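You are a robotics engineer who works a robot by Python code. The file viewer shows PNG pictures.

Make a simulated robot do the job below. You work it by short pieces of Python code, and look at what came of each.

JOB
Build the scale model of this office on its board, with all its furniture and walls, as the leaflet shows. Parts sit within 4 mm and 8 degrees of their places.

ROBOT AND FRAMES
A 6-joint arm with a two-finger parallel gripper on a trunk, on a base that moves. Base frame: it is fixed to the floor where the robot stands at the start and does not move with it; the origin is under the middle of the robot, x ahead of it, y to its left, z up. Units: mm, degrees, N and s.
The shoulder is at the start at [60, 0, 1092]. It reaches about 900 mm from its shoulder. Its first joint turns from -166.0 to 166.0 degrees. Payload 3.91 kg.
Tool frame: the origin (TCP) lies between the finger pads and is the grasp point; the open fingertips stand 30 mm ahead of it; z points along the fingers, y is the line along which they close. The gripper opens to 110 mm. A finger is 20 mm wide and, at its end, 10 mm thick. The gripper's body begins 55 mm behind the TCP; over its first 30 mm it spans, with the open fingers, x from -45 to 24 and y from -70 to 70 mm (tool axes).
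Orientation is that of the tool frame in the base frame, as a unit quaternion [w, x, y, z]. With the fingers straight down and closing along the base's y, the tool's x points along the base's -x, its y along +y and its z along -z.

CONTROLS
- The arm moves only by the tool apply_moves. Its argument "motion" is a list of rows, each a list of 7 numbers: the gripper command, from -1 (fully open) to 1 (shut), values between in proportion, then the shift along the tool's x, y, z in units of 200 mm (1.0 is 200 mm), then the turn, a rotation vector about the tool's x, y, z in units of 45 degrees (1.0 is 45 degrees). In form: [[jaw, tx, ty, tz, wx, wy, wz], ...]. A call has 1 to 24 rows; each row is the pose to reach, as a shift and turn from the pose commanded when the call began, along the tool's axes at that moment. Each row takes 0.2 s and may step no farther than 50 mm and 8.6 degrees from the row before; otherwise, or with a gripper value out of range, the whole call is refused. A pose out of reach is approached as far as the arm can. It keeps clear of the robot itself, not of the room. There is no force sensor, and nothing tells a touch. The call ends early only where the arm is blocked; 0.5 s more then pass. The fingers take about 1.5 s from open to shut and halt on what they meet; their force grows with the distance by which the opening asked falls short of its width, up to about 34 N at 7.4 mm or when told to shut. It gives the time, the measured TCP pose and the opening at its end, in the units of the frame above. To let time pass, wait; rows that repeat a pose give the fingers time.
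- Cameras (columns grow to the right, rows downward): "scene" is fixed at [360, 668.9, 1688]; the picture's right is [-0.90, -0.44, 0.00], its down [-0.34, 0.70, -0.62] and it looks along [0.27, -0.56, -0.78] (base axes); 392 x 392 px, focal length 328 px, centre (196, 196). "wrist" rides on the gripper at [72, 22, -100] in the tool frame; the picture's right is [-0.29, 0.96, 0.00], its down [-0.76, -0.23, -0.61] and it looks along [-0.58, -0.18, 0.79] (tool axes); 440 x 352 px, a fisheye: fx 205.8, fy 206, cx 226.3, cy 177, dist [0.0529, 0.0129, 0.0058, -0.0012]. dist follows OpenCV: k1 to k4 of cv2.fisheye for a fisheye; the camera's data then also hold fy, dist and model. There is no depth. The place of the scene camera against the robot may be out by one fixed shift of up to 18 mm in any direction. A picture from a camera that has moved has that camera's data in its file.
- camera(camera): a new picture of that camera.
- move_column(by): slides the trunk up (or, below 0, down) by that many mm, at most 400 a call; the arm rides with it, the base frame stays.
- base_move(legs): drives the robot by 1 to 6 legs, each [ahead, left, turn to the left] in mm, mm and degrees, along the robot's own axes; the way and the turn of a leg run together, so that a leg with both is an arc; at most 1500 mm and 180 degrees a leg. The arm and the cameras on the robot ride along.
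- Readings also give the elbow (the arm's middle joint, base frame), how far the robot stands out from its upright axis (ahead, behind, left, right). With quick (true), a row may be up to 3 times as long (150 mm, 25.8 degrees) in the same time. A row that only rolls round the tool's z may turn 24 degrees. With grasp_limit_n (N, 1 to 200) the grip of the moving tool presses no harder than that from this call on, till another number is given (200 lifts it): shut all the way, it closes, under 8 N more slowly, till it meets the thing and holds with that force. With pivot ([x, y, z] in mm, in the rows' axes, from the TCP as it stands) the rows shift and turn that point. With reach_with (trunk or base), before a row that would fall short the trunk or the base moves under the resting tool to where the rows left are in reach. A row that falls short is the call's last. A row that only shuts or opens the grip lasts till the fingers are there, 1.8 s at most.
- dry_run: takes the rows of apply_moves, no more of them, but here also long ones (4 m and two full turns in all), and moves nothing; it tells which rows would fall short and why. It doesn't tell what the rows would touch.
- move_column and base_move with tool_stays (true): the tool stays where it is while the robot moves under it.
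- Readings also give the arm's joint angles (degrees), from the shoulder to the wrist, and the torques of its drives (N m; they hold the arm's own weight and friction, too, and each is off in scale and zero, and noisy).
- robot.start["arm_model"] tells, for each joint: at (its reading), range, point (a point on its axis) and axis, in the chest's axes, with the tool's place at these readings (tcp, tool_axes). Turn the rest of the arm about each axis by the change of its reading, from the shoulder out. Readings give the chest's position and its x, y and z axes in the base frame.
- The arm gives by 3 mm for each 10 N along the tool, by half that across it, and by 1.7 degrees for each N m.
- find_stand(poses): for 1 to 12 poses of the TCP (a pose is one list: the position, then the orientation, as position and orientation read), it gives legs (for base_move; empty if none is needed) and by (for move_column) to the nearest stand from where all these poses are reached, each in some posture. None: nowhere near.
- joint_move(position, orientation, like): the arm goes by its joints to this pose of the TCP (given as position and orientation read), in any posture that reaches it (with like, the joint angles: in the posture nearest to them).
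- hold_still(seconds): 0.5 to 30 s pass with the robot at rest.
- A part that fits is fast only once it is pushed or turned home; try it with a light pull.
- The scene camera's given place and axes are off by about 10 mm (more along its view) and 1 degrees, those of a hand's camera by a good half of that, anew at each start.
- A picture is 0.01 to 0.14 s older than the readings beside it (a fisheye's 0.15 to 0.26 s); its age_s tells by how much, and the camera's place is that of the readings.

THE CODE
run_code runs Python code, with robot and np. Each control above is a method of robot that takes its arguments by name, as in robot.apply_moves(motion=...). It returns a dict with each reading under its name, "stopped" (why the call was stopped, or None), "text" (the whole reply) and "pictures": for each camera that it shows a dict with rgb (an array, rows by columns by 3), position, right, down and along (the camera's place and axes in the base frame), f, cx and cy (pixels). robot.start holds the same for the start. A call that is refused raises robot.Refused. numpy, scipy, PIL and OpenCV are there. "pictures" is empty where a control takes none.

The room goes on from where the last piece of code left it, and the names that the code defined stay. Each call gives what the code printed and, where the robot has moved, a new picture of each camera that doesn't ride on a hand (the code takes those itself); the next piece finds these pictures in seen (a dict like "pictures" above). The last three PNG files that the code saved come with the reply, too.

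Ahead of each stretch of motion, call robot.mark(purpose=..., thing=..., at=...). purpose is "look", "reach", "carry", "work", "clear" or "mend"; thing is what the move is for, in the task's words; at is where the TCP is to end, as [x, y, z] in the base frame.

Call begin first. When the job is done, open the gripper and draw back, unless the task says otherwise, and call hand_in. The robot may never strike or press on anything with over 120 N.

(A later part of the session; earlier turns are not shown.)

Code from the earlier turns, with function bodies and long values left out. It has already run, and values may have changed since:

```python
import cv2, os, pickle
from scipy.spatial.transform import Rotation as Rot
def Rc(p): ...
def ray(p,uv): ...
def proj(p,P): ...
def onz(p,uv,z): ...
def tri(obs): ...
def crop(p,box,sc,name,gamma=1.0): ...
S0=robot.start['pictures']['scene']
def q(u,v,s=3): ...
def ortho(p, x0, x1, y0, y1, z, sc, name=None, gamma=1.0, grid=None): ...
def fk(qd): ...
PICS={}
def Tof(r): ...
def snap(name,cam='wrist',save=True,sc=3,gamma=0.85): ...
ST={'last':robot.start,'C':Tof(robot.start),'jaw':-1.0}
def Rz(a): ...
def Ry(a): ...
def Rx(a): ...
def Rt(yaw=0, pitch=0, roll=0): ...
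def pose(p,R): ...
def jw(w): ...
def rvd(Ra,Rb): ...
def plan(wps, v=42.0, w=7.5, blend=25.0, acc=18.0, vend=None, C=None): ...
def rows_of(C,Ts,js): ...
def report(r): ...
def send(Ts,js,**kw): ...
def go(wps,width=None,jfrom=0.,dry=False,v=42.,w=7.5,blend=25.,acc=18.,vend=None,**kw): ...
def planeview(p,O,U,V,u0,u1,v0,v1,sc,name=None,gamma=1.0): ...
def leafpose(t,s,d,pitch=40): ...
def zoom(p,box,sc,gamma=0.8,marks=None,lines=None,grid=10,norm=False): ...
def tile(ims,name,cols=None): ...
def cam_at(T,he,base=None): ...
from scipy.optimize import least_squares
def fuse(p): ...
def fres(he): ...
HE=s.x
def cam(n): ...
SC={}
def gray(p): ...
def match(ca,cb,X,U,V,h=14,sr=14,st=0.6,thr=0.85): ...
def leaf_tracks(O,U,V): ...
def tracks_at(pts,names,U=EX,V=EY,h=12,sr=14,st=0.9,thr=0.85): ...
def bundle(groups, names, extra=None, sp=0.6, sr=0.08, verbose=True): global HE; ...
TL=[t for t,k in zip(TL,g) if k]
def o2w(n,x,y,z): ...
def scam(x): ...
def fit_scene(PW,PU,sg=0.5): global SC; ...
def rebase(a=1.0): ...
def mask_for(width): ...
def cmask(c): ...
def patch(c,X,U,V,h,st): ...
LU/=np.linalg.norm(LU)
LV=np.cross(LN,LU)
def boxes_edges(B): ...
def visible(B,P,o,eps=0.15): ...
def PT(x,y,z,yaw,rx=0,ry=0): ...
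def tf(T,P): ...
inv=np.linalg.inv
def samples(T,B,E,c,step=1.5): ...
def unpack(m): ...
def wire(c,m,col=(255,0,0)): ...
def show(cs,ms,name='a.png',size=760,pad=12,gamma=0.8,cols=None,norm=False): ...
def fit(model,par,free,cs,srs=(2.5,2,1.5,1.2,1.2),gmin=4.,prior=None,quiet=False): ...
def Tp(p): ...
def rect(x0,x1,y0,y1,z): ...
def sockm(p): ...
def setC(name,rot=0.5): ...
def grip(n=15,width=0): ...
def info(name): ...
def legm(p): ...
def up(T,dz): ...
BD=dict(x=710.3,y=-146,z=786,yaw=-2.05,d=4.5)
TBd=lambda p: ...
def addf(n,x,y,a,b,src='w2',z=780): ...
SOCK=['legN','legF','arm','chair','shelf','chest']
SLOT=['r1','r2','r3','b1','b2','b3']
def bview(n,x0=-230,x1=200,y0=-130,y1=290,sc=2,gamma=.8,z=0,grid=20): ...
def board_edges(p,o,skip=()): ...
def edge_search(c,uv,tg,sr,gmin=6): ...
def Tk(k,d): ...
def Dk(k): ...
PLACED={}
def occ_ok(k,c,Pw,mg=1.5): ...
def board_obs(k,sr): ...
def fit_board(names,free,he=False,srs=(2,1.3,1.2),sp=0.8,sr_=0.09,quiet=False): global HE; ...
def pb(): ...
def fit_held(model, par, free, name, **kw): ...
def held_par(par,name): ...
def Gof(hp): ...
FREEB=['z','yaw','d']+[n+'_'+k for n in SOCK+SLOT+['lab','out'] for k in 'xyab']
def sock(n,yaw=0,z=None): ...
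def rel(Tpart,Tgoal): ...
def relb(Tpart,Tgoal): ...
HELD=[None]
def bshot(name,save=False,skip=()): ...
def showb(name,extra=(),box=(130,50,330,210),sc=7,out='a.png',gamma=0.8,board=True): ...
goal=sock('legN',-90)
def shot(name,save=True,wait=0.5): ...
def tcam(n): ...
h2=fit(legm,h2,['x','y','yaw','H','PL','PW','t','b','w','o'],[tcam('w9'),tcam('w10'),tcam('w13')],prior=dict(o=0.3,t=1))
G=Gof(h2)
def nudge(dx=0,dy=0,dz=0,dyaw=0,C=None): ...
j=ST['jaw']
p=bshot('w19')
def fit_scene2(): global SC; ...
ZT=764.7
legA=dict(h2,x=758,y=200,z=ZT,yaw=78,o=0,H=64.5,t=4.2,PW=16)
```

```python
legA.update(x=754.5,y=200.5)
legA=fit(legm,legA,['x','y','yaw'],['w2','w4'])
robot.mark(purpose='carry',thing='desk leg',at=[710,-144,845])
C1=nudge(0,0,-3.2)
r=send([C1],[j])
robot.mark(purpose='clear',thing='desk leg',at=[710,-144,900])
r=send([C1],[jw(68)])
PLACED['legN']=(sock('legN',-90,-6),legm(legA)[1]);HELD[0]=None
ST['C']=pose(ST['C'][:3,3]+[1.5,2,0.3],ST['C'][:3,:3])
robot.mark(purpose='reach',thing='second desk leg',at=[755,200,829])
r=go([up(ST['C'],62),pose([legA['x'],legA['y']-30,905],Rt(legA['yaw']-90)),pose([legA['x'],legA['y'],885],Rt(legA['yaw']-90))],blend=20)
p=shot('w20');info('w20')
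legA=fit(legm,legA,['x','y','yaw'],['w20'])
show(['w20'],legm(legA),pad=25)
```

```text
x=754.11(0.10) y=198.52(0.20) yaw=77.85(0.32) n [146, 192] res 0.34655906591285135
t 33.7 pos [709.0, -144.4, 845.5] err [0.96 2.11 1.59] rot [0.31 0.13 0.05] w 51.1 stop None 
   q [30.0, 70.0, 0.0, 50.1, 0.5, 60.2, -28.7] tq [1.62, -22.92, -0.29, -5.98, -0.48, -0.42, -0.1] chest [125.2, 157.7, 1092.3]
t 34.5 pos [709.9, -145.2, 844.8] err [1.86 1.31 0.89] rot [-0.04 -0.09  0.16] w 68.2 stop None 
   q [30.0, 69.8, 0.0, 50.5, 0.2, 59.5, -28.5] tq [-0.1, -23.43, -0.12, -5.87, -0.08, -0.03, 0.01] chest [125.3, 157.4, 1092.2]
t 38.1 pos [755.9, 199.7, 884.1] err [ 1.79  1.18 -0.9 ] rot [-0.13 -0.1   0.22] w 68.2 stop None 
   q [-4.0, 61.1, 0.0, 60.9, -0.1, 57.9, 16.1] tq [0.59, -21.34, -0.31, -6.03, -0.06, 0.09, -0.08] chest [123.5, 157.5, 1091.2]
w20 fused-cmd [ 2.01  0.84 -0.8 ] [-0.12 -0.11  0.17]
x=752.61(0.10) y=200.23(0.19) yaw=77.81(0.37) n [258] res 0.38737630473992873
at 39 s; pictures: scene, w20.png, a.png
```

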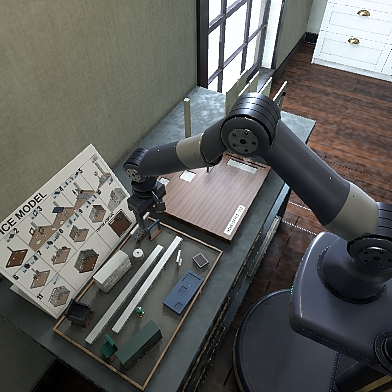

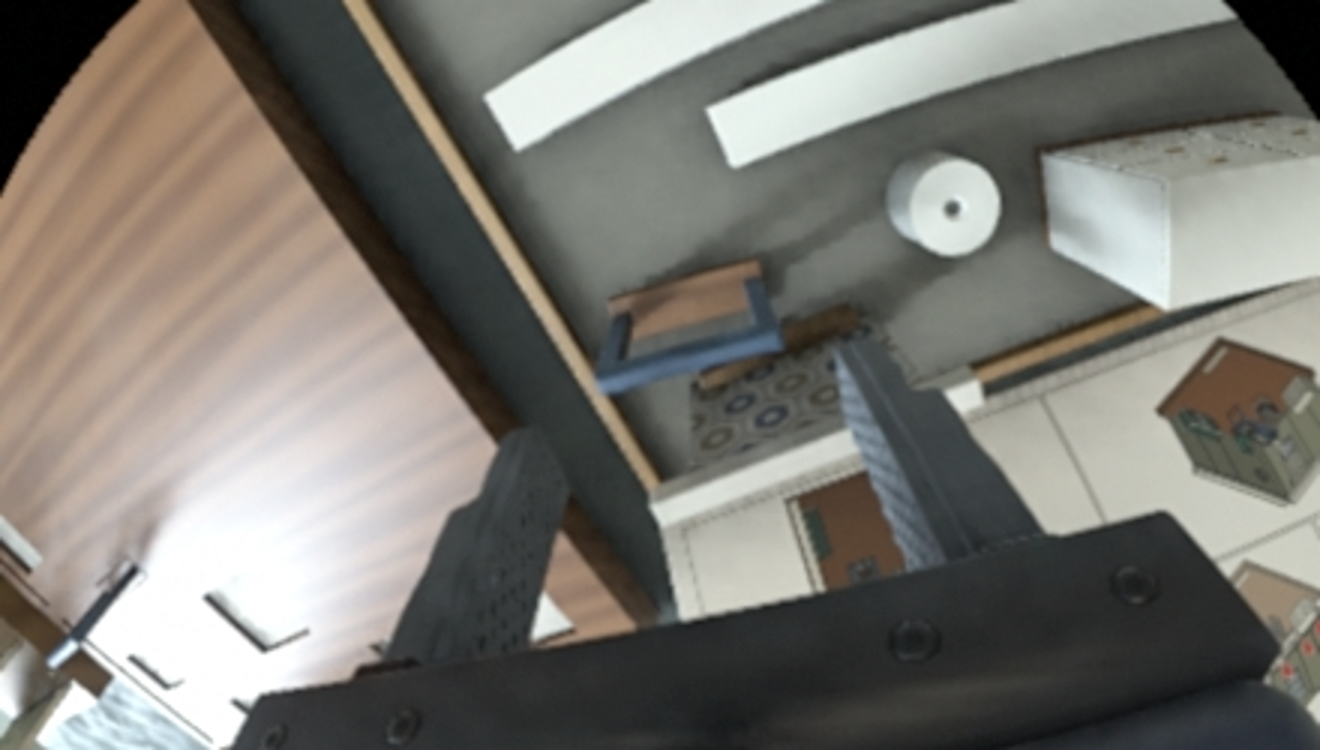

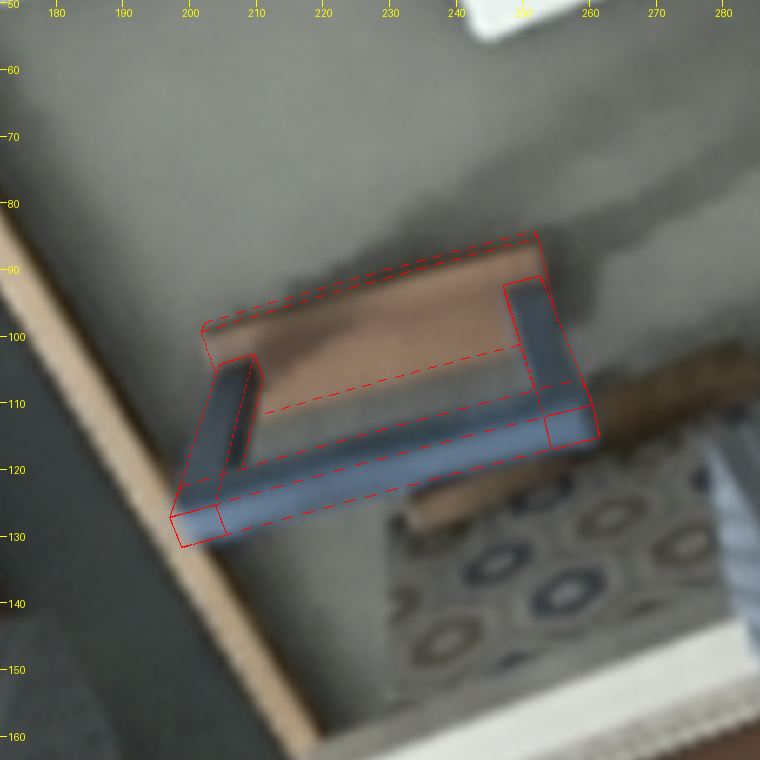

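```python
print('blind rod',tri([(cam('w20'),(217,165)),(cam('w4'),(42,122))]),tri([(cam('w20'),(327,135)),(cam('w4'),(165,71))]))
setC('w20')
r=go(pose([legA['x'],legA['y'],828.5],Rt(legA['yaw']-90)),width=64,v=25)
r=grip(15)
p=shot('w21',False,wait=0);info('w21')
hA=held_par(legA,'w21');print({k:round(hA[k],2) for k in('x','y','z','yaw','rx','ry')})
hA.update(yaw=hA['yaw']-180 if hA['yaw']>0 else hA['yaw'],o=h2['o'],H=h2['H'],t=h2['t'],PW=h2['PW'],rx=0,ry=0,y=0)
hA,c=fit_held(legm,hA,['x','y','yaw'],'w21')
show([c],legm(hA))
```

```text
blind rod (array([781.24, 174.26, 838.21]), [1.4, 1.4]) (array([793.1 , 267.05, 842.41]), [0.6, 0.6])
t 39.8 pos [750.4, 201.6, 829.1] err [-2.21  1.37  0.6 ] rot [ 0.46 -0.05 -0.33] w 64.1 stop None 
   q [-4.0, 66.4, 0.0, 61.6, 0.6, 51.9, 16.2] tq [-0.64, -21.59, -0.13, -5.68, -0.07, 0.04, 0.02] chest [123.5, 157.5, 1091.2]
t 40.7 pos [751.2, 199.9, 829.7] err [-1.41 -0.33  1.2 ] rot [ 0.25  0.2  -0.22] w 51.6 stop None 
   q [-4.0, 66.4, 0.0, 61.3, 0.3, 52.3, 16.3] tq [0.45, -21.67, -0.33, -5.74, -0.09, 0.05, -0.04] chest [123.5, 157.5, 1091.2]
w21 fused-cmd [-1.52 -0.54  1.5 ] [ 0.26  0.12 -0.23]
{'x': np.float64(1.56), 'y': np.float64(0.59), 'z': np.float64(-65.3), 'yaw': np.float64(90.23), 'rx': np.float64(-0.17), 'ry': np.float64(0.23)}
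x=2.89(0.06) y=0.23(0.13) yaw=-89.89(0.27) n [320] res 0.19723960339955285
at 41 s; pictures: scene, a.png
```

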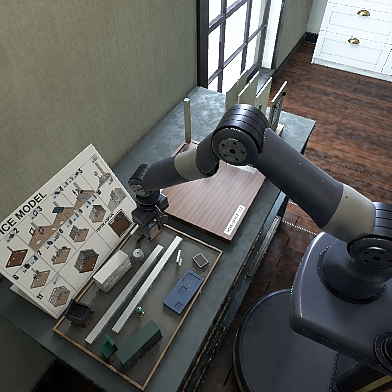

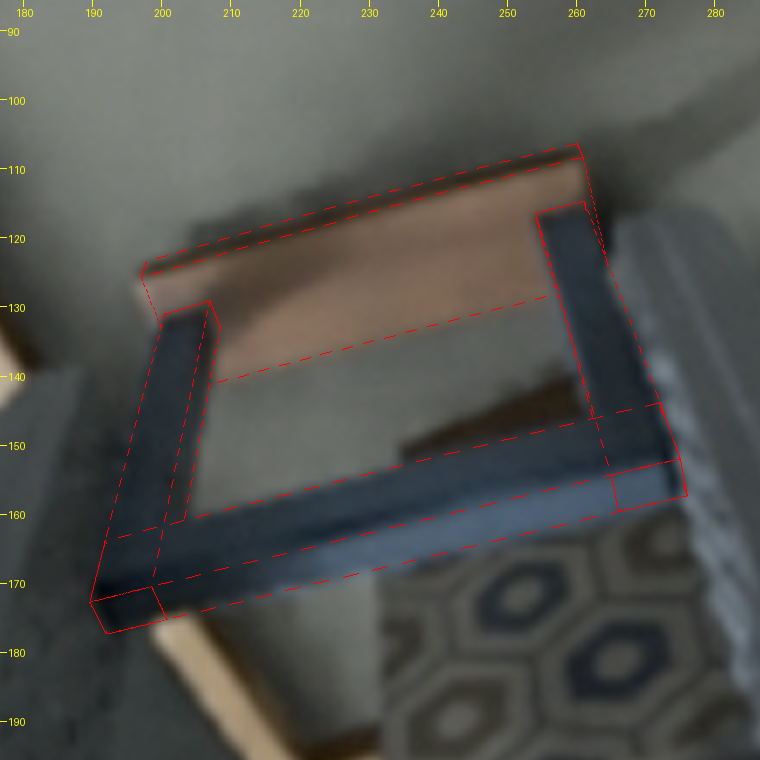

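```python
h2b,c=fit_held(legm,h2,['x','y','yaw'],'w14');G=Gof(h2b);goal=sock('legN',-90,-6)
for n in('w13','w14','w15','w16','w18'):
    fit_board([n],[],quiet=True);print(n,relb(PICS[n]['Tb']@G,goal))
tile([zoom(PICS[n],(185,95,275,150),9,norm=True) for n in('w13','w15','w16','w18')],'a.png',2)
goal=sock('legF',-90,-6);print(goal[:3,3])
for z in(760,):
    print(onz(cam('w1'),[q(160,362),q(450,222),q(700,140),q(1000,101),q(1200,94)],z))
ortho(cam('w7'),350,560,100,620,760,2.5,'b.png',0.7,20)
```

```text
x=1.74(0.06) y=0.18(0.10) yaw=-90.20(0.25) n [301] res 0.20279033326258236
w13 [ 2.89  1.18  5.72  0.02 -0.29 -0.29]
w14 [ 1.3   1.13  5.92  0.15 -0.05 -0.29]
w15 [ 0.32  0.62 -0.34  0.14 -0.17 -0.23]
w16 [ 0.52  0.56 -0.48  0.2  -0.06 -0.25]
w18 [ 1.15  0.6  -0.52  0.24 -0.05  0.14]
[ 823.12 -148.02  781.43]
[[ 421.69 -639.27  760.  ]
 [ 432.   -295.39  760.  ]
 [ 436.22 -101.12  760.  ]
 [ 452.16  120.12  760.  ]
 [ 461.51  302.78  760.  ]]
at 41 s; pictures: a.png, b.png
```

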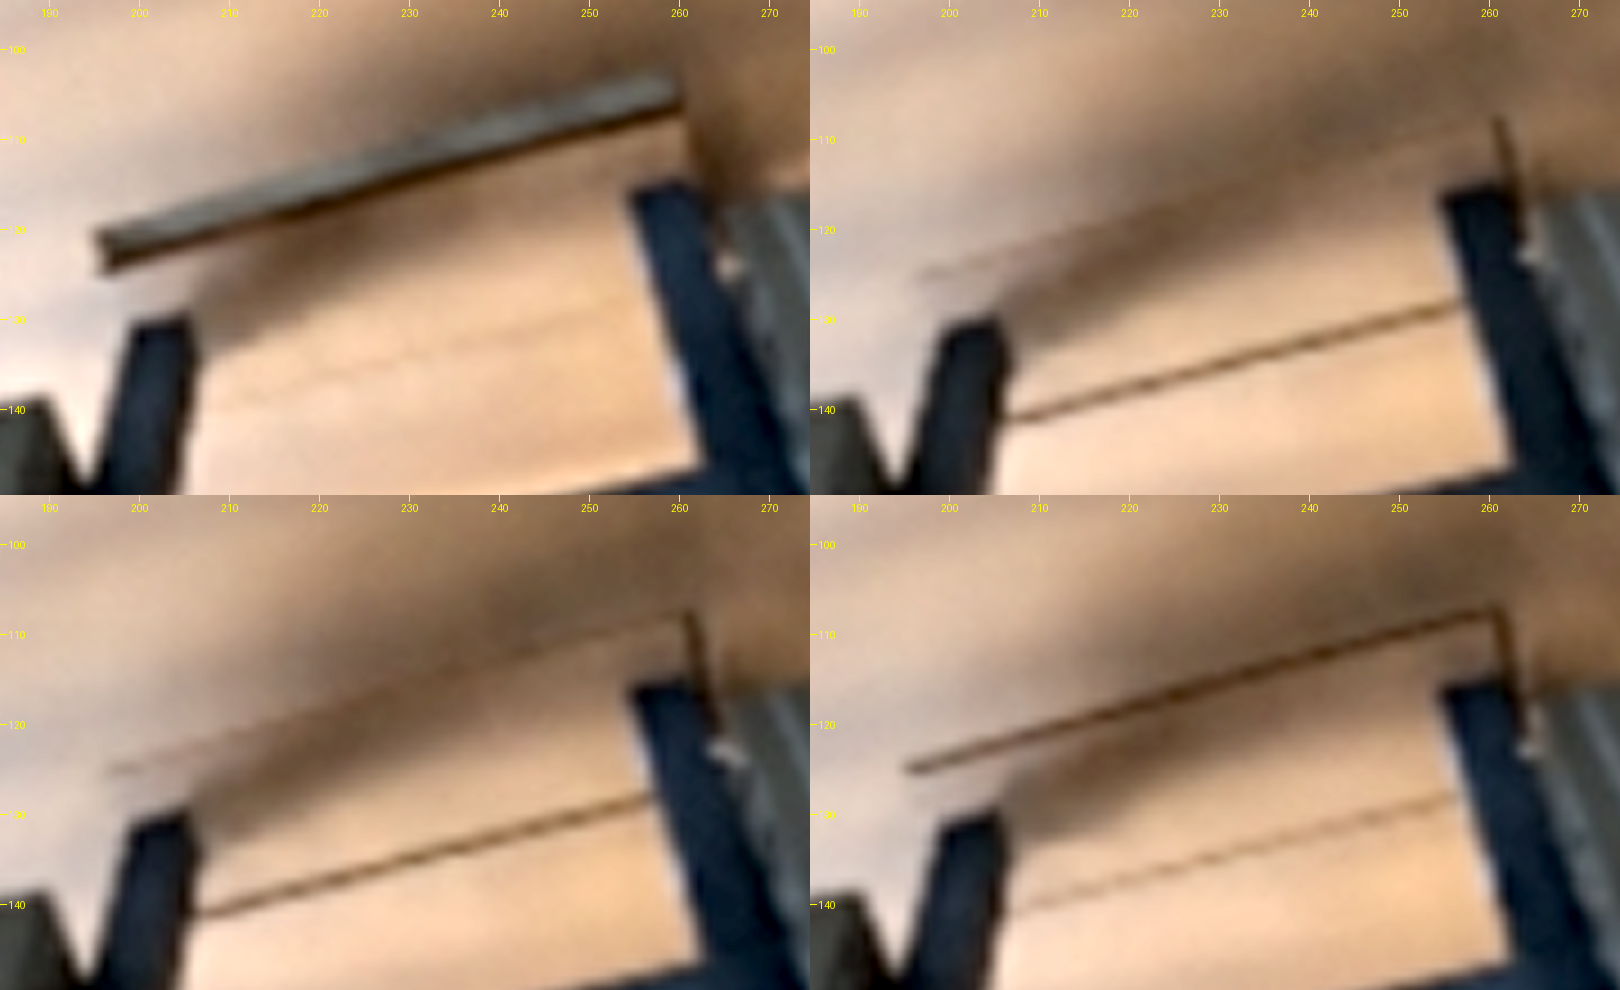

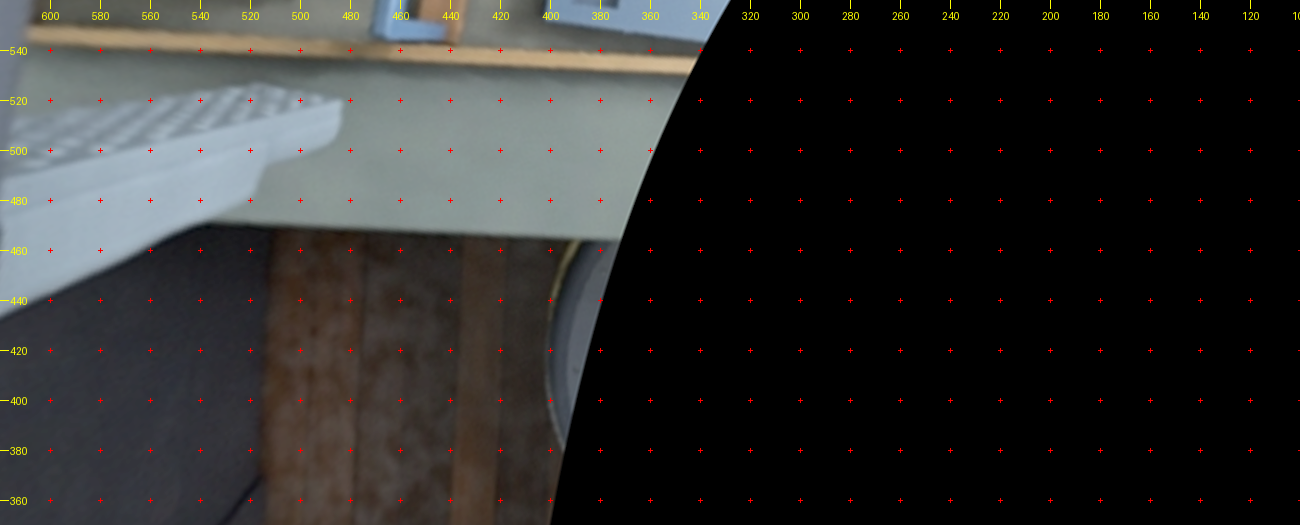

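```python
G=Gof(hA);HELD[0]=(G,legm(hA)[1])
def drive(dx,dy,turn=0,**kw):
    a=np.array(ST['last']['chest position']);r=robot.base_move(legs=[[dx,dy,turn]],**kw);ST['last']=r
    r2=robot.hold_still(seconds=0.5);ST['last']=r2;ST['C']=Tof(r2)
    print('base',r['stopped'],r2['robot x, y, heading'],r2['chest position'],r2['chest axes'][0],r2['position']);return r2
Tg=up(goal,22)@inv(G);print(Tg[:3,3])
robot.mark(purpose='carry',thing='second desk leg',at=list((goal@inv(G))[:3,3].round()))
C0=ST['C'].copy();Tpre=Tg.copy();Tpre[:3,3]+=[-15,98,0]
r=go([pose(C0[:3,3]+[-3,0,52],C0[:3,:3]),pose([760,110,880],Rt(-7)),Tpre],blend=15)
drive(15,-98)
p=shot('w22',True,wait=0);p['held']=HELD[0];p['placed']=dict(PLACED);fit_board(['w22'],[],srs=(3,2,1.3,1.2))
hA,c=fit_held(legm,hA,['x','y','yaw'],'w22');G=Gof(hA);HELD[0]=(G,legm(hA)[1])
print('leg against socket',relb(p['Tb']@G,goal))
showb('w22',[(p['Tb']@G,HELD[0][1])],box=(80,30,400,210),sc=5)
```

```text
[ 820.22 -148.14  868.72]
t 43.0 pos [802.5, -50.4, 869.9] err [-2.72 -0.26  1.18] rot [-0.11  0.   -0.35] w 51.6 stop None 
   q [18.7, 75.4, 0.0, 33.3, 0.0, 71.2, -16.3] tq [0.08, -24.49, -0.24, -7.11, -0.14, 0.09, 0.02] chest [124.1, 157.6, 1092.3]
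base None [134.4, 58.3, -0.1] [138.9, 57.9, 1091.5] [1.0, 0.0014, -0.0013] [818.7, -149.7, 871.6]
w22 d [ 0.54 -0.71  0.09 -0.01  0.01 -0.07] sd [0.12 0.12 0.1 ] n 694
{} res 0.16
x=2.97(0.06) y=0.17(0.11) yaw=-89.82(0.27) n [307] res 0.19880896669754328
leg against socket [-0.95 -3.4  24.25 -0.01 -0.04 -0.37]
at 45 s; pictures: scene, w22.png, a.png
```

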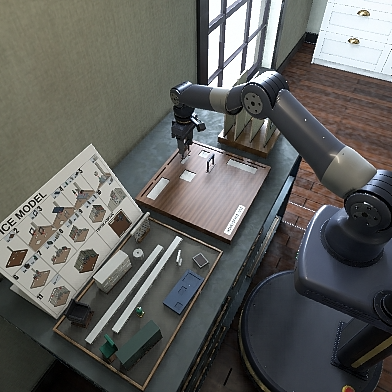

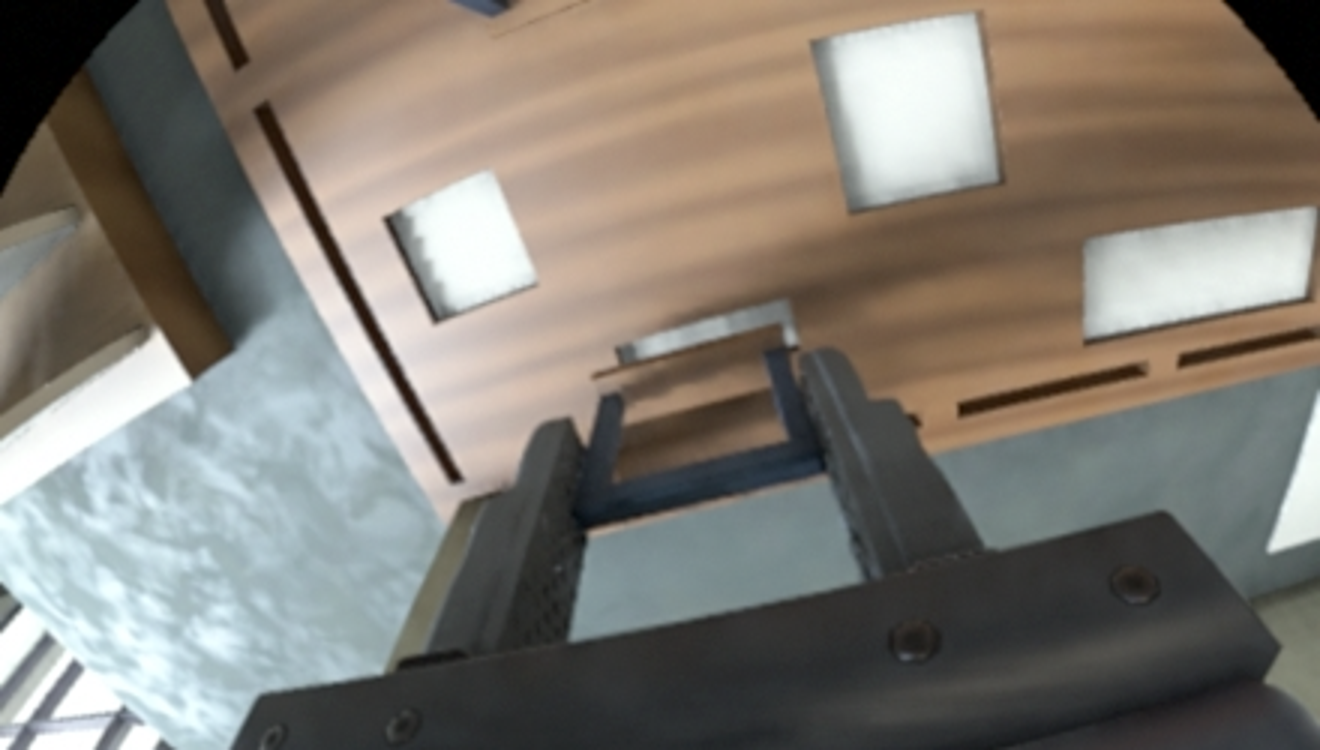

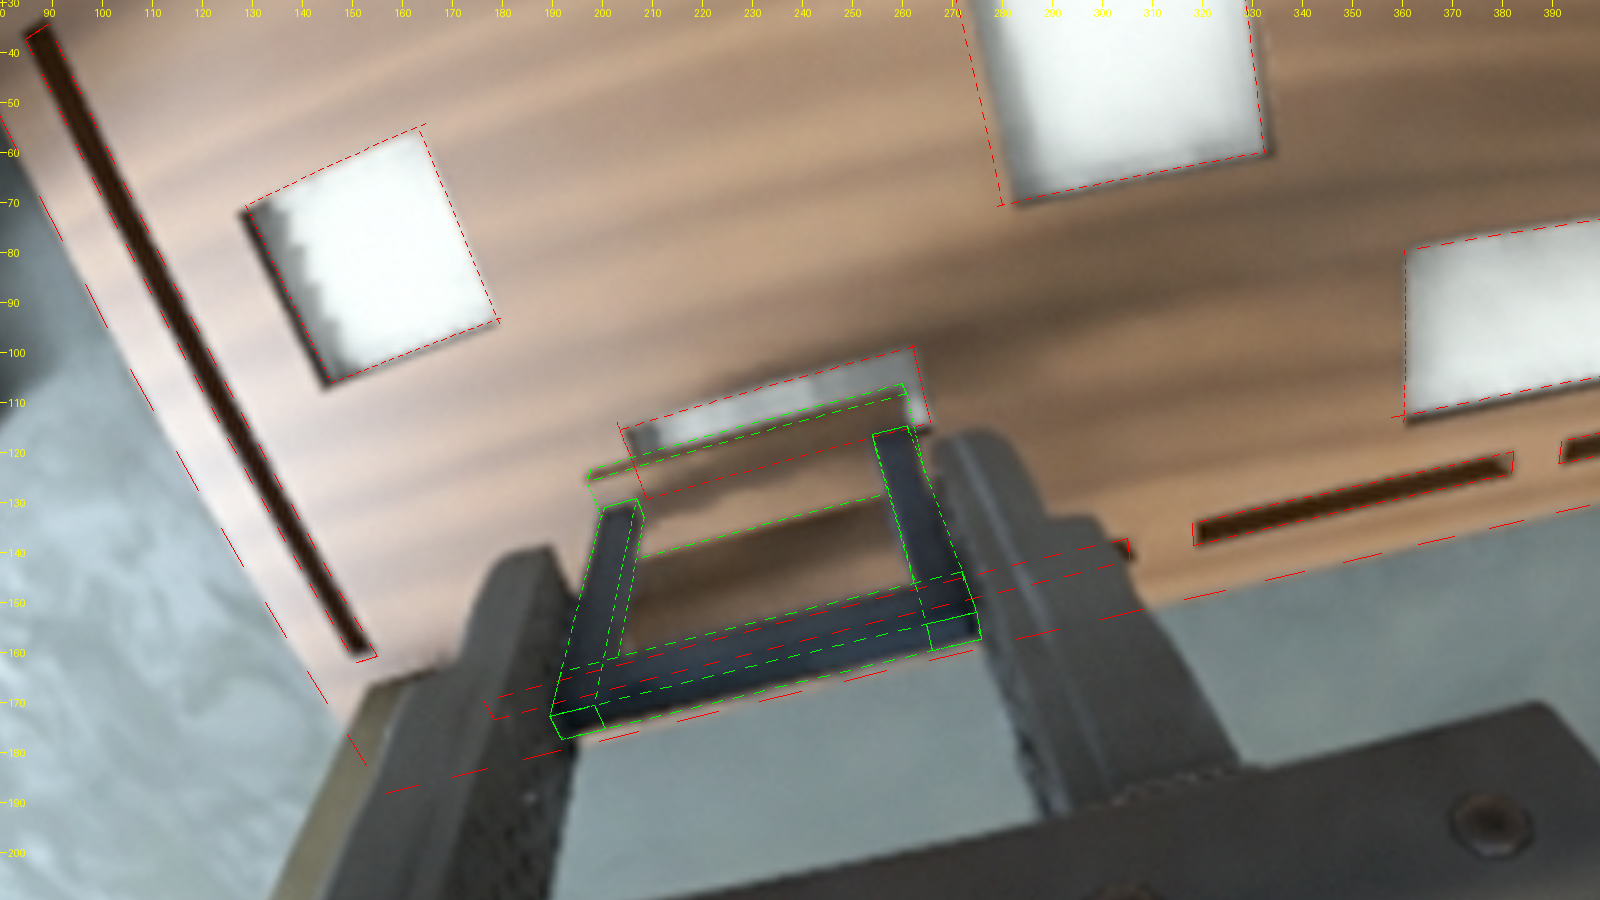

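```python
def board_obs(k,sr):
    c=cam(k);T=TBd(BD);o=tf(inv(T),c['position'])[0];E=board_edges(BD,o,PICS[k].get('skip',()));ii,tt=samples(T,[],E,c,2.0)
    P=E[ii,0]+(E[ii,1]-E[ii,0])*tt[:,None];v=occ_ok(k,c,tf(T,P));ii,tt,P=ii[v],tt[v],P[v]
    D=E[ii,1]-E[ii,0];D/=np.linalg.norm(D,axis=1)[:,None];IN=np.c_[-D[:,1],D[:,0],0*D[:,0]]
    uv=proj(c,tf(T,P));tg=proj(c,tf(T,P+D*0.05))-uv;tg/=np.linalg.norm(tg,axis=1)[:,None];nn=np.c_[-tg[:,1],tg[:,0]]
    nn*=np.sign(((proj(c,tf(T,P+IN*0.05))-uv)*nn).sum(1))[:,None]
    s=np.arange(-sr-.5,sr+.51,0.1);im=c['rgb'].astype(np.float32);pr=0
    for a in(-1,0,1):
        Gd=(uv[:,None]+nn[:,None]*s[None,:,None]+a*tg[:,None]).astype(np.float32);pr=pr+cv2.remap(im,Gd[...,0],Gd[...,1],cv2.INTER_CUBIC)/3
    dg=pr[:,10:]-pr[:,:-10];f=ii//4;g=np.where(((f<6)|(f==12))[:,None],dg[...,2]*1.5,np.where((f<12)[:,None],-dg.mean(2)*1.7,np.linalg.norm(dg,axis=2)))
    s=s[5:-5];kk=g.argmax(1);gm=g.max(1);ok=(kk>0)&(kk<len(s)-1)&(gm>10);u=uv+nn*s[kk,None];w=np.minimum(1,np.maximum(gm,0)/40)**.5
    cnt=np.bincount(ii[ok],minlength=len(E));w=w*np.minimum(1,(6/np.maximum(cnt[ii],1))**.5)
    return k,o,ii[ok],tt[ok],u[ok],nn[ok],w[ok]
BD.update(arm_y=77.2,arm_b=48.6,legN_y=2.6,legN_b=55.3,legF_y=2.6,legF_b=55.3,d=6,r1_x=64.5,r1_a=140)
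fit_board(['w0','w1','w2','w10','w13','w3','w22'],FREEB,he=True,srs=(2.5,1.5,1.2));pb()
h2b,c=fit_held(legm,h2,['x','y','yaw'],'w14');G2=Gof(h2b)
for n in('w15','w18'):
    fit_board([n],[],quiet=True);print(n,relb(PICS[n]['Tb']@G2,sock('legN',-90,-6)))
hA,c=fit_held(legm,hA,['x','y','yaw'],'w22');G=Gof(hA);HELD[0]=(G,legm(hA)[1]);goal=sock('legF',-90,-6)
print('leg against socket',relb(p['Tb']@G,goal))
showb('w22',[(p['Tb']@G,HELD[0][1])],box=(80,0,440,190),sc=4.5)
```

```text
w0 d [-0.01 -0.37  0.49 -0.04 -0.03  0.04] sd [0.64 0.6  0.63] n 133
w1 d [ 1.31  1.94  0.78  0.15 -0.07  0.08] sd [0.54 0.56 0.51] n 332
w2 d [ 0.3   0.59 -0.5  -0.01  0.02  0.01] sd [0.38 0.37 0.36] n 555
w10 d [-0.31 -1.03 -0.06  0.    0.06 -0.02] sd [0.34 0.34 0.37] n 499
w13 d [ 0.32 -0.89 -0.24 -0.03  0.02 -0.01] sd [0.34 0.34 0.37] n 455
w3 d [-1.76  0.22 -0.48  0.05  0.06 -0.1 ] sd [0.57 0.64 0.65] n 222
w22 d [ 0.42 -0.71  0.    0.03 -0.02 -0.05] sd [0.37 0.37 0.37] n 711
HE [-7.95 -4.5   2.81  0.55 -0.38 -0.22] [0.36 0.33 0.43 0.05 0.06 0.07]
{'z': (787.54, 0.66), 'yaw': (-1.94, 0.08), 'd': (4.78, 0.21)} res 0.13
legN [-0.09  3.16 16.83 54.53]
legF [112.5    3.01  17.04  54.54]
arm [59.31 77.65 49.06 47.84]
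chair [ 59.34 -57.41  36.57  37.25]
shelf [-101.31  -65.46  116.41   35.14]
chest [123.66 181.68  36.94 109.13]
r1 [ 63.13 -96.94 140.68   5.57]
r2 [-58.08 -96.9   76.73   5.97]
r3 [-147.75  -96.89   76.87    5.92]
b1 [156.15  -6.     5.38 141.  ]
b2 [156.03 117.     5.64  77.  ]
b3 [156.09 207.     5.75  77.  ]
out [-17.35  75.97 377.32 376.17]
x=1.71(0.06) y=0.25(0.11) yaw=-90.22(0.26) n [297] res 0.19872822906246002
w15 [ 0.44 -0.49 -0.45  0.16 -0.15 -0.28]
w18 [ 1.19 -0.53 -0.66  0.25 -0.03  0.1 ]
x=2.94(0.06) y=0.26(0.11) yaw=-89.81(0.26) n [310] res 0.19419845122839713
leg against socket [-0.75 -4.48 24.05  0.03 -0.06 -0.34]
at 45 s; pictures: a.png
```

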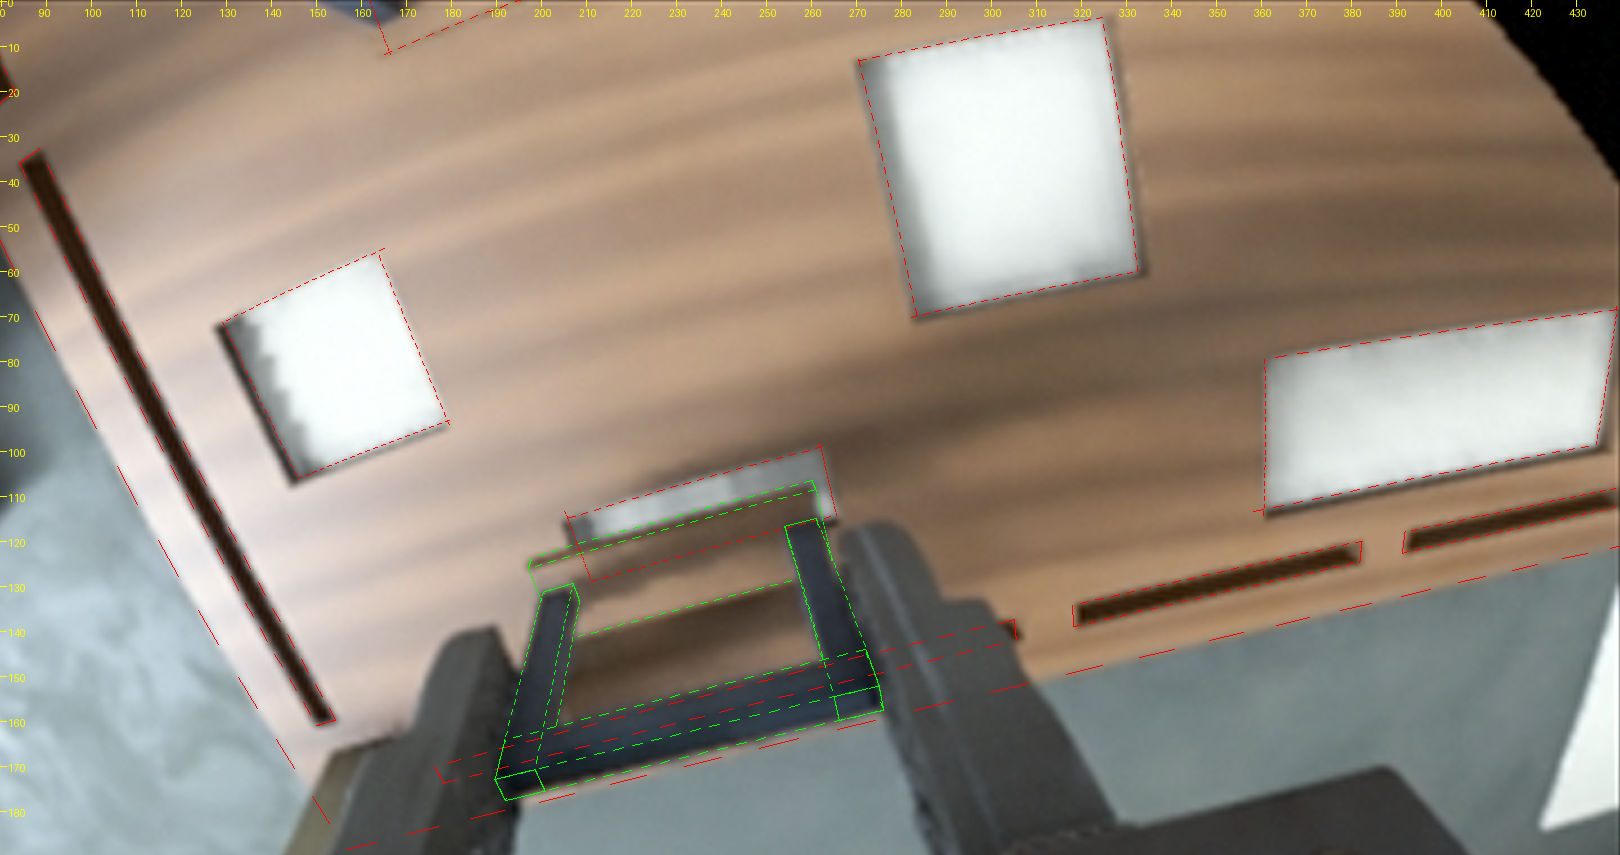

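```python
BD['d']=6.0;FREEB=[k for k in FREEB if k!='d']
fit_board(['w0','w1','w2','w10','w13','w3','w22'],FREEB,he=False,srs=(1.5,1.2),quiet=True);pb();print(BD['z'])
for n in('w15','w18'):
    fit_board([n],[],quiet=True);print(n,relb(PICS[n]['Tb']@G2,sock('legN',-90,-6)))
goal=sock('legF',-90,-6)
def shifted(T,dx,dy): return pose(T[:3,3]+TBd(BD)[:3,:3]@np.array([dx,dy,0.]),T[:3,:3])
def aim(name,goal,h,G,gain=1.0,rg=0.7):
    # the command that brings the held part from where picture `name` shows it to h above its goal
    Tb=PICS[name]['Tb'];C=ST['C'];Tw=up(goal,h)@inv(G)
    dR=Rot.from_rotvec(rg*Rot.from_matrix(Tw[:3,:3]@Tb[:3,:3].T).as_rotvec()).as_matrix()
    Rn=dR@Tb[:3,:3];pn=up(goal,h)[:3,3]-Rn@G[:3,3];d=pn-Tb[:3,3];d[:2]*=gain
    return pose(C[:3,3]+d,dR@C[:3,:3])
goal=shifted(goal,0.7,0.05)
print(relb(PICS['w22']['Tb']@G,goal))
r=go(aim('w22',goal,8.5,G),v=12,acc=8)
p=bshot('w23');print('leg against socket',relb(p['Tb']@G,goal))
tile([showb('w23',[(p['Tb']@G,HELD[0][1])],box=(180,90,280,170),sc=8,out=None),zoom(p,(180,90,280,170),8)],'a.png')
```

```text
legN [-0.18  3.05 16.97 54.74]
legF [112.68   2.96  17.84  54.72]
arm [59.33 77.65 49.67 48.28]
chair [ 59.65 -57.44  36.79  37.76]
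shelf [-101.43  -65.61  116.83   35.71]
chest [123.63 182.02  37.64 110.23]
r1 [ 63.49 -96.56 140.51   5.57]
r2 [-57.92 -96.59  76.7    5.9 ]
r3 [-147.64  -96.59   76.92    5.91]
b1 [155.75  -6.     5.26 141.  ]
b2 [155.63 117.     5.64  77.  ]
b3 [155.68 207.     5.72  77.  ]
out [-17.7   75.92 377.14 375.33]
788.2019829436739
w15 [ 0.5  -0.49 -0.99  0.21 -0.12 -0.28]
w18 [ 1.27 -0.52 -1.21  0.28 -0.04  0.11]
[-1.5  -4.44 23.43  0.04 -0.09 -0.27]
t 46.5 pos [820.8, -144.3, 856.8] err [0.37 0.99 0.12] rot [ 0.03 -0.07 -0.19] w 51.6 stop None 
   q [18.2, 76.9, 0.0, 33.0, 0.0, 70.1, -15.7] tq [0.47, -25.26, -0.31, -6.6, -0.11, -0.06, -0.07] chest [139.0, 58.0, 1091.5]
w23 fused-cmd [-0.03  0.5   0.31] [ 0.1  -0.12 -0.2 ]
  board says [-0.07 -0.85 -0.8   0.01 -0.02 -0.05]
leg against socket [-0.4   1.32  8.7  -0.03 -0.08 -0.31]
at 47 s; pictures: scene, a.png
```

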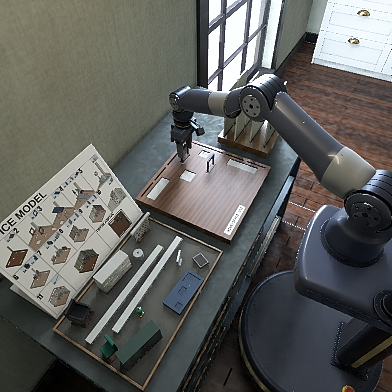

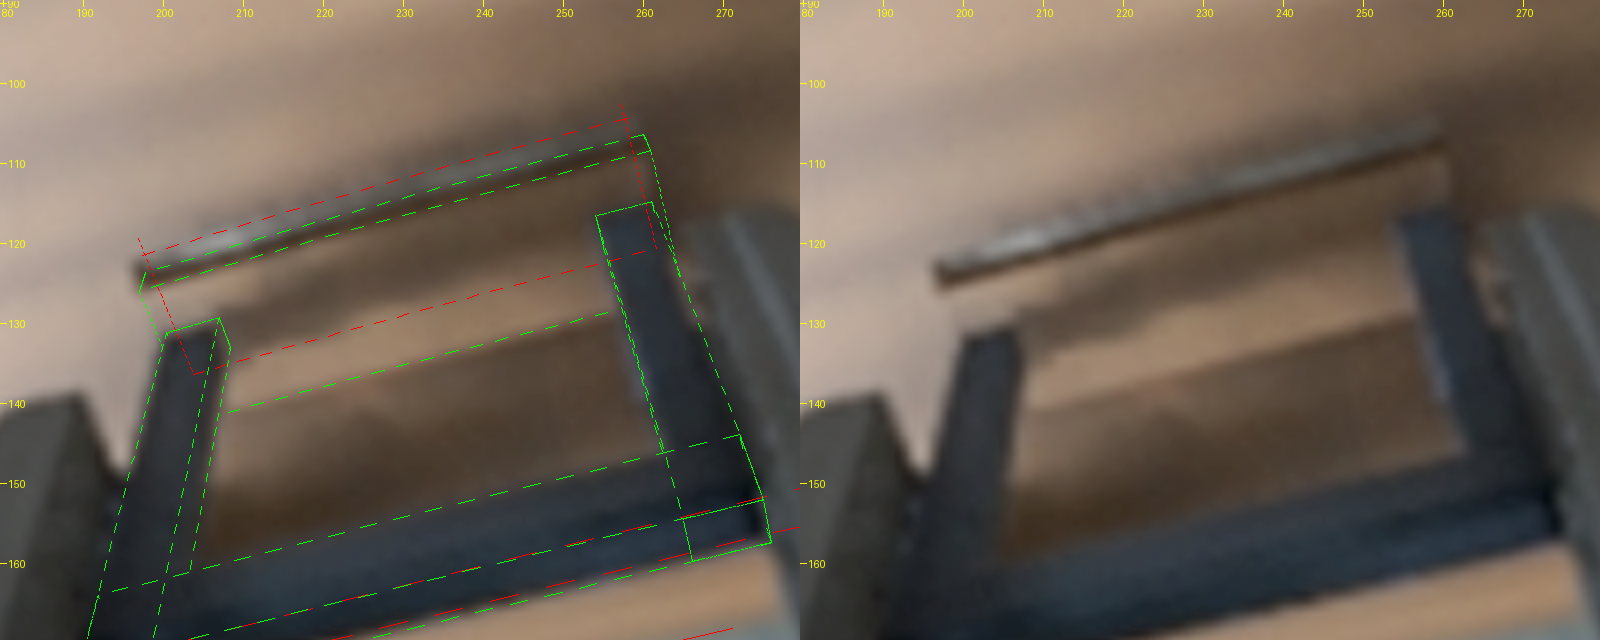

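```python
def insert(name,goal,G,rim,press=1.2,step=2.5):
    T1=aim(name,goal,0,G);C=ST['C'];h=relb(PICS[name]['Tb']@G,goal)[2]
    a=up(T1,min(h,rim+1.2));m=pose((C[:3,3]+a[:3,3])/2,T1[:3,:3])
    n=int(np.ceil((min(h,rim+1.2)+press)/step));Ts=[m,a]+[up(T1,z) for z in np.linspace(min(h,rim+1.2),-press,n+1)[1:]]
    return send(Ts,[ST['jaw']]*len(Ts))
r=insert('w23',goal,G,6,press=1.5)
p=bshot('w24');print('leg against socket',relb(p['Tb']@G,goal))
tile([showb('w24',[(p['Tb']@G,HELD[0][1])],box=(180,90,280,170),sc=8,out=None),zoom(p,(180,90,280,170),8)],'a.png')
```

```text
t 48.2 pos [820.6, -146.5, 847.0] err [-0.24  0.16  0.52] rot [ 0.12 -0.01  0.16] w 51.6 stop None 
   q [18.3, 77.9, 0.0, 32.3, 0.0, 69.8, -16.3] tq [-0.45, -24.15, -0.31, -6.17, 0.16, -0.19, -0.07] chest [139.0, 57.9, 1091.5]
w24 fused-cmd [-0.23 -0.01  0.47] [ 0.16 -0.13  0.06]
  board says [ 0.41 -0.16  0.18 -0.02  0.02 -0.02]
leg against socket [ 0.24  0.23 -0.37  0.02  0.01  0.2 ]
at 49 s; pictures: scene, a.png
```

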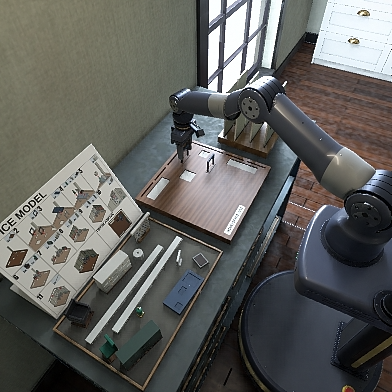

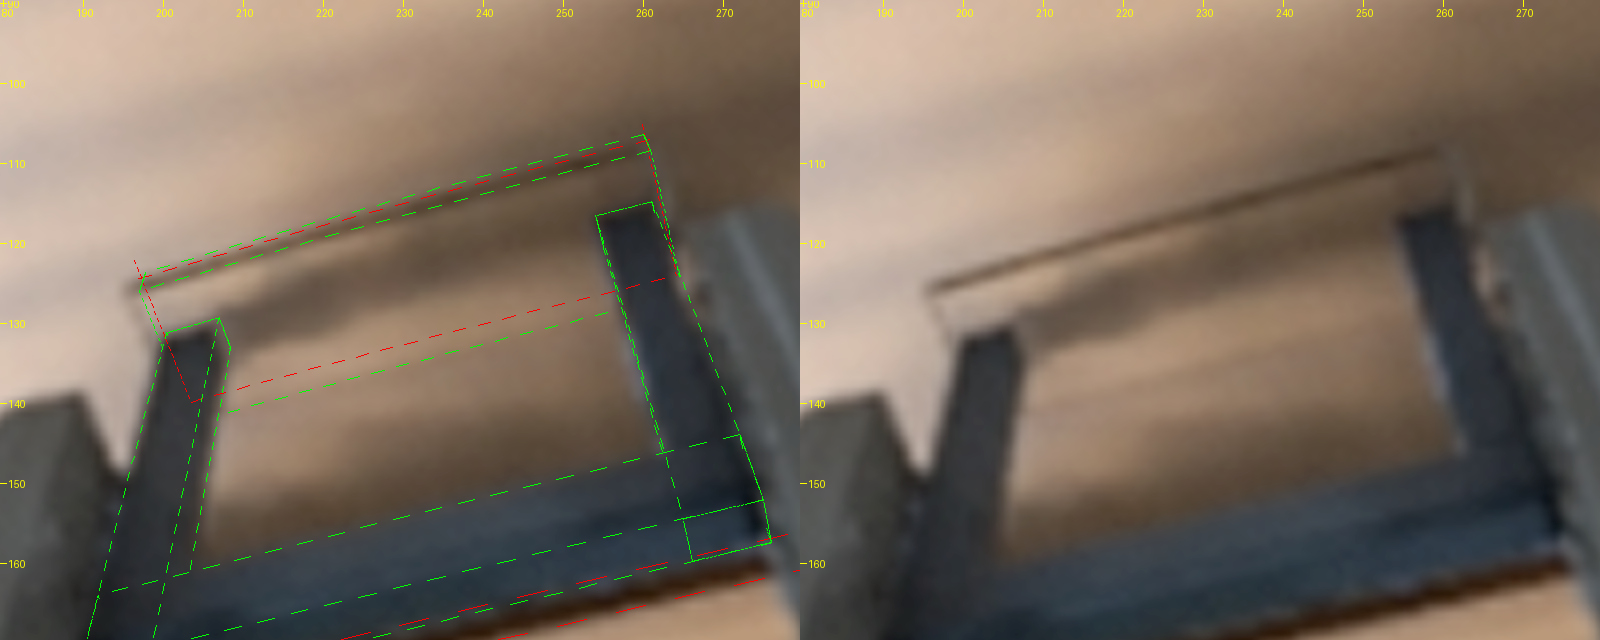

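```python
def deskm(p):
    a,b=p['L']/2,p['W']/2;t=p['t']
    E=list(boxes_edges([(-a,a,-b,b,-t,0)]))
    for n in('la','mo','pr'): E+=rect(p[n+'x']-p[n+'a']/2,p[n+'x']+p[n+'a']/2,p[n+'y']-p[n+'b']/2,p[n+'y']+p[n+'b']/2,0)
    return Tp(p),[(-a,a,-b,b,-t,0)],E
c6=cam('w6');Q=onz(c6,[(150.5,43.5),(170.5,88.5),(96,125),(74.5,89.5)],780);print(Q)
ce=Q.mean(0);d=(Q[0]+Q[1]-Q[2]-Q[3])/2;desk=dict(x=ce[0],y=ce[1],z=780,yaw=np.degrees(np.arctan2(d[1],d[0])),L=np.linalg.norm(d),W=np.linalg.norm(Q[0]-Q[1]),t=8)
for n,uv in dict(la=[(134.5,59),(141,71),(151.5,66),(146,53)],mo=[(112.5,89),(118,98),(132,90),(127,81)],pr=[(81,91.5),(97,118),(113.5,109),(97.5,81)]).items():
    L=tf(inv(Tp(desk)),onz(c6,uv,780));print(n,L[:,:2].ravel());s=np.sort(L,0)
    desk.update({n+'x':L[:,0].mean(),n+'y':L[:,1].mean(),n+'a':s[2:,0].mean()-s[:2,0].mean(),n+'b':s[2:,1].mean()-s[:2,1].mean()})
desk=fit(deskm,desk,['x','y','z','yaw','L','W','t'],['w6','w7','w9'])
show(['w6','w7','w9','w1','s0','w0'],deskm(desk),size=540,cols=3,pad=8)
def traym(p):
    a,b,w,h=p['A']/2,p['B']/2,p['w'],p['h']
    return Tp(p),[(-a,-a+w,-b,b,-3,h),(a-w,a,-b,b,-3,h),(-a+w,a-w,-b,-b+w,0,h),(-a+w,a-w,b-w,b,0,h)]
print(tri([(cam('w6'),(36,122)),(cam('w1'),q(1061,193))]),tri([(cam('w2'),(376.5,142.5)),(cam('s0'),q(450,648))]))
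tile([zoom(PICS['w1'],(370,50,440,110),11,0.7),zoom(PICS['s0'],(155,262,210,320),13,0.7)],'b.png')
```

```text
[[551.69 400.41 780.  ]
 [608.36 392.25 780.  ]
 [593.04 269.32 780.  ]
 [536.16 277.11 780.  ]]
la [37.01 21.34 37.66  5.23 52.21  4.97 52.96 21.29]
mo [ -8.44   2.47  -7.83 -11.    15.44 -10.32  15.15   2.4 ]
pr [-53.8   21.47 -54.   -20.77 -22.35 -20.89 -22.29  21.06]
x=572.18(0.07) y=334.35(0.18) z=780.02(0.33) yaw=82.32(0.10) L=125.21(0.37) W=59.50(0.14) t=0.01(0.28) n [332, 268, 354] res 0.19634036296495744
(array([524.45, 159.78, 770.62]), [0.8, 0.8]) (array([811.88, 143.99, 778.52]), [7.1, 7.1])
at 49 s; pictures: a.png, b.png
```

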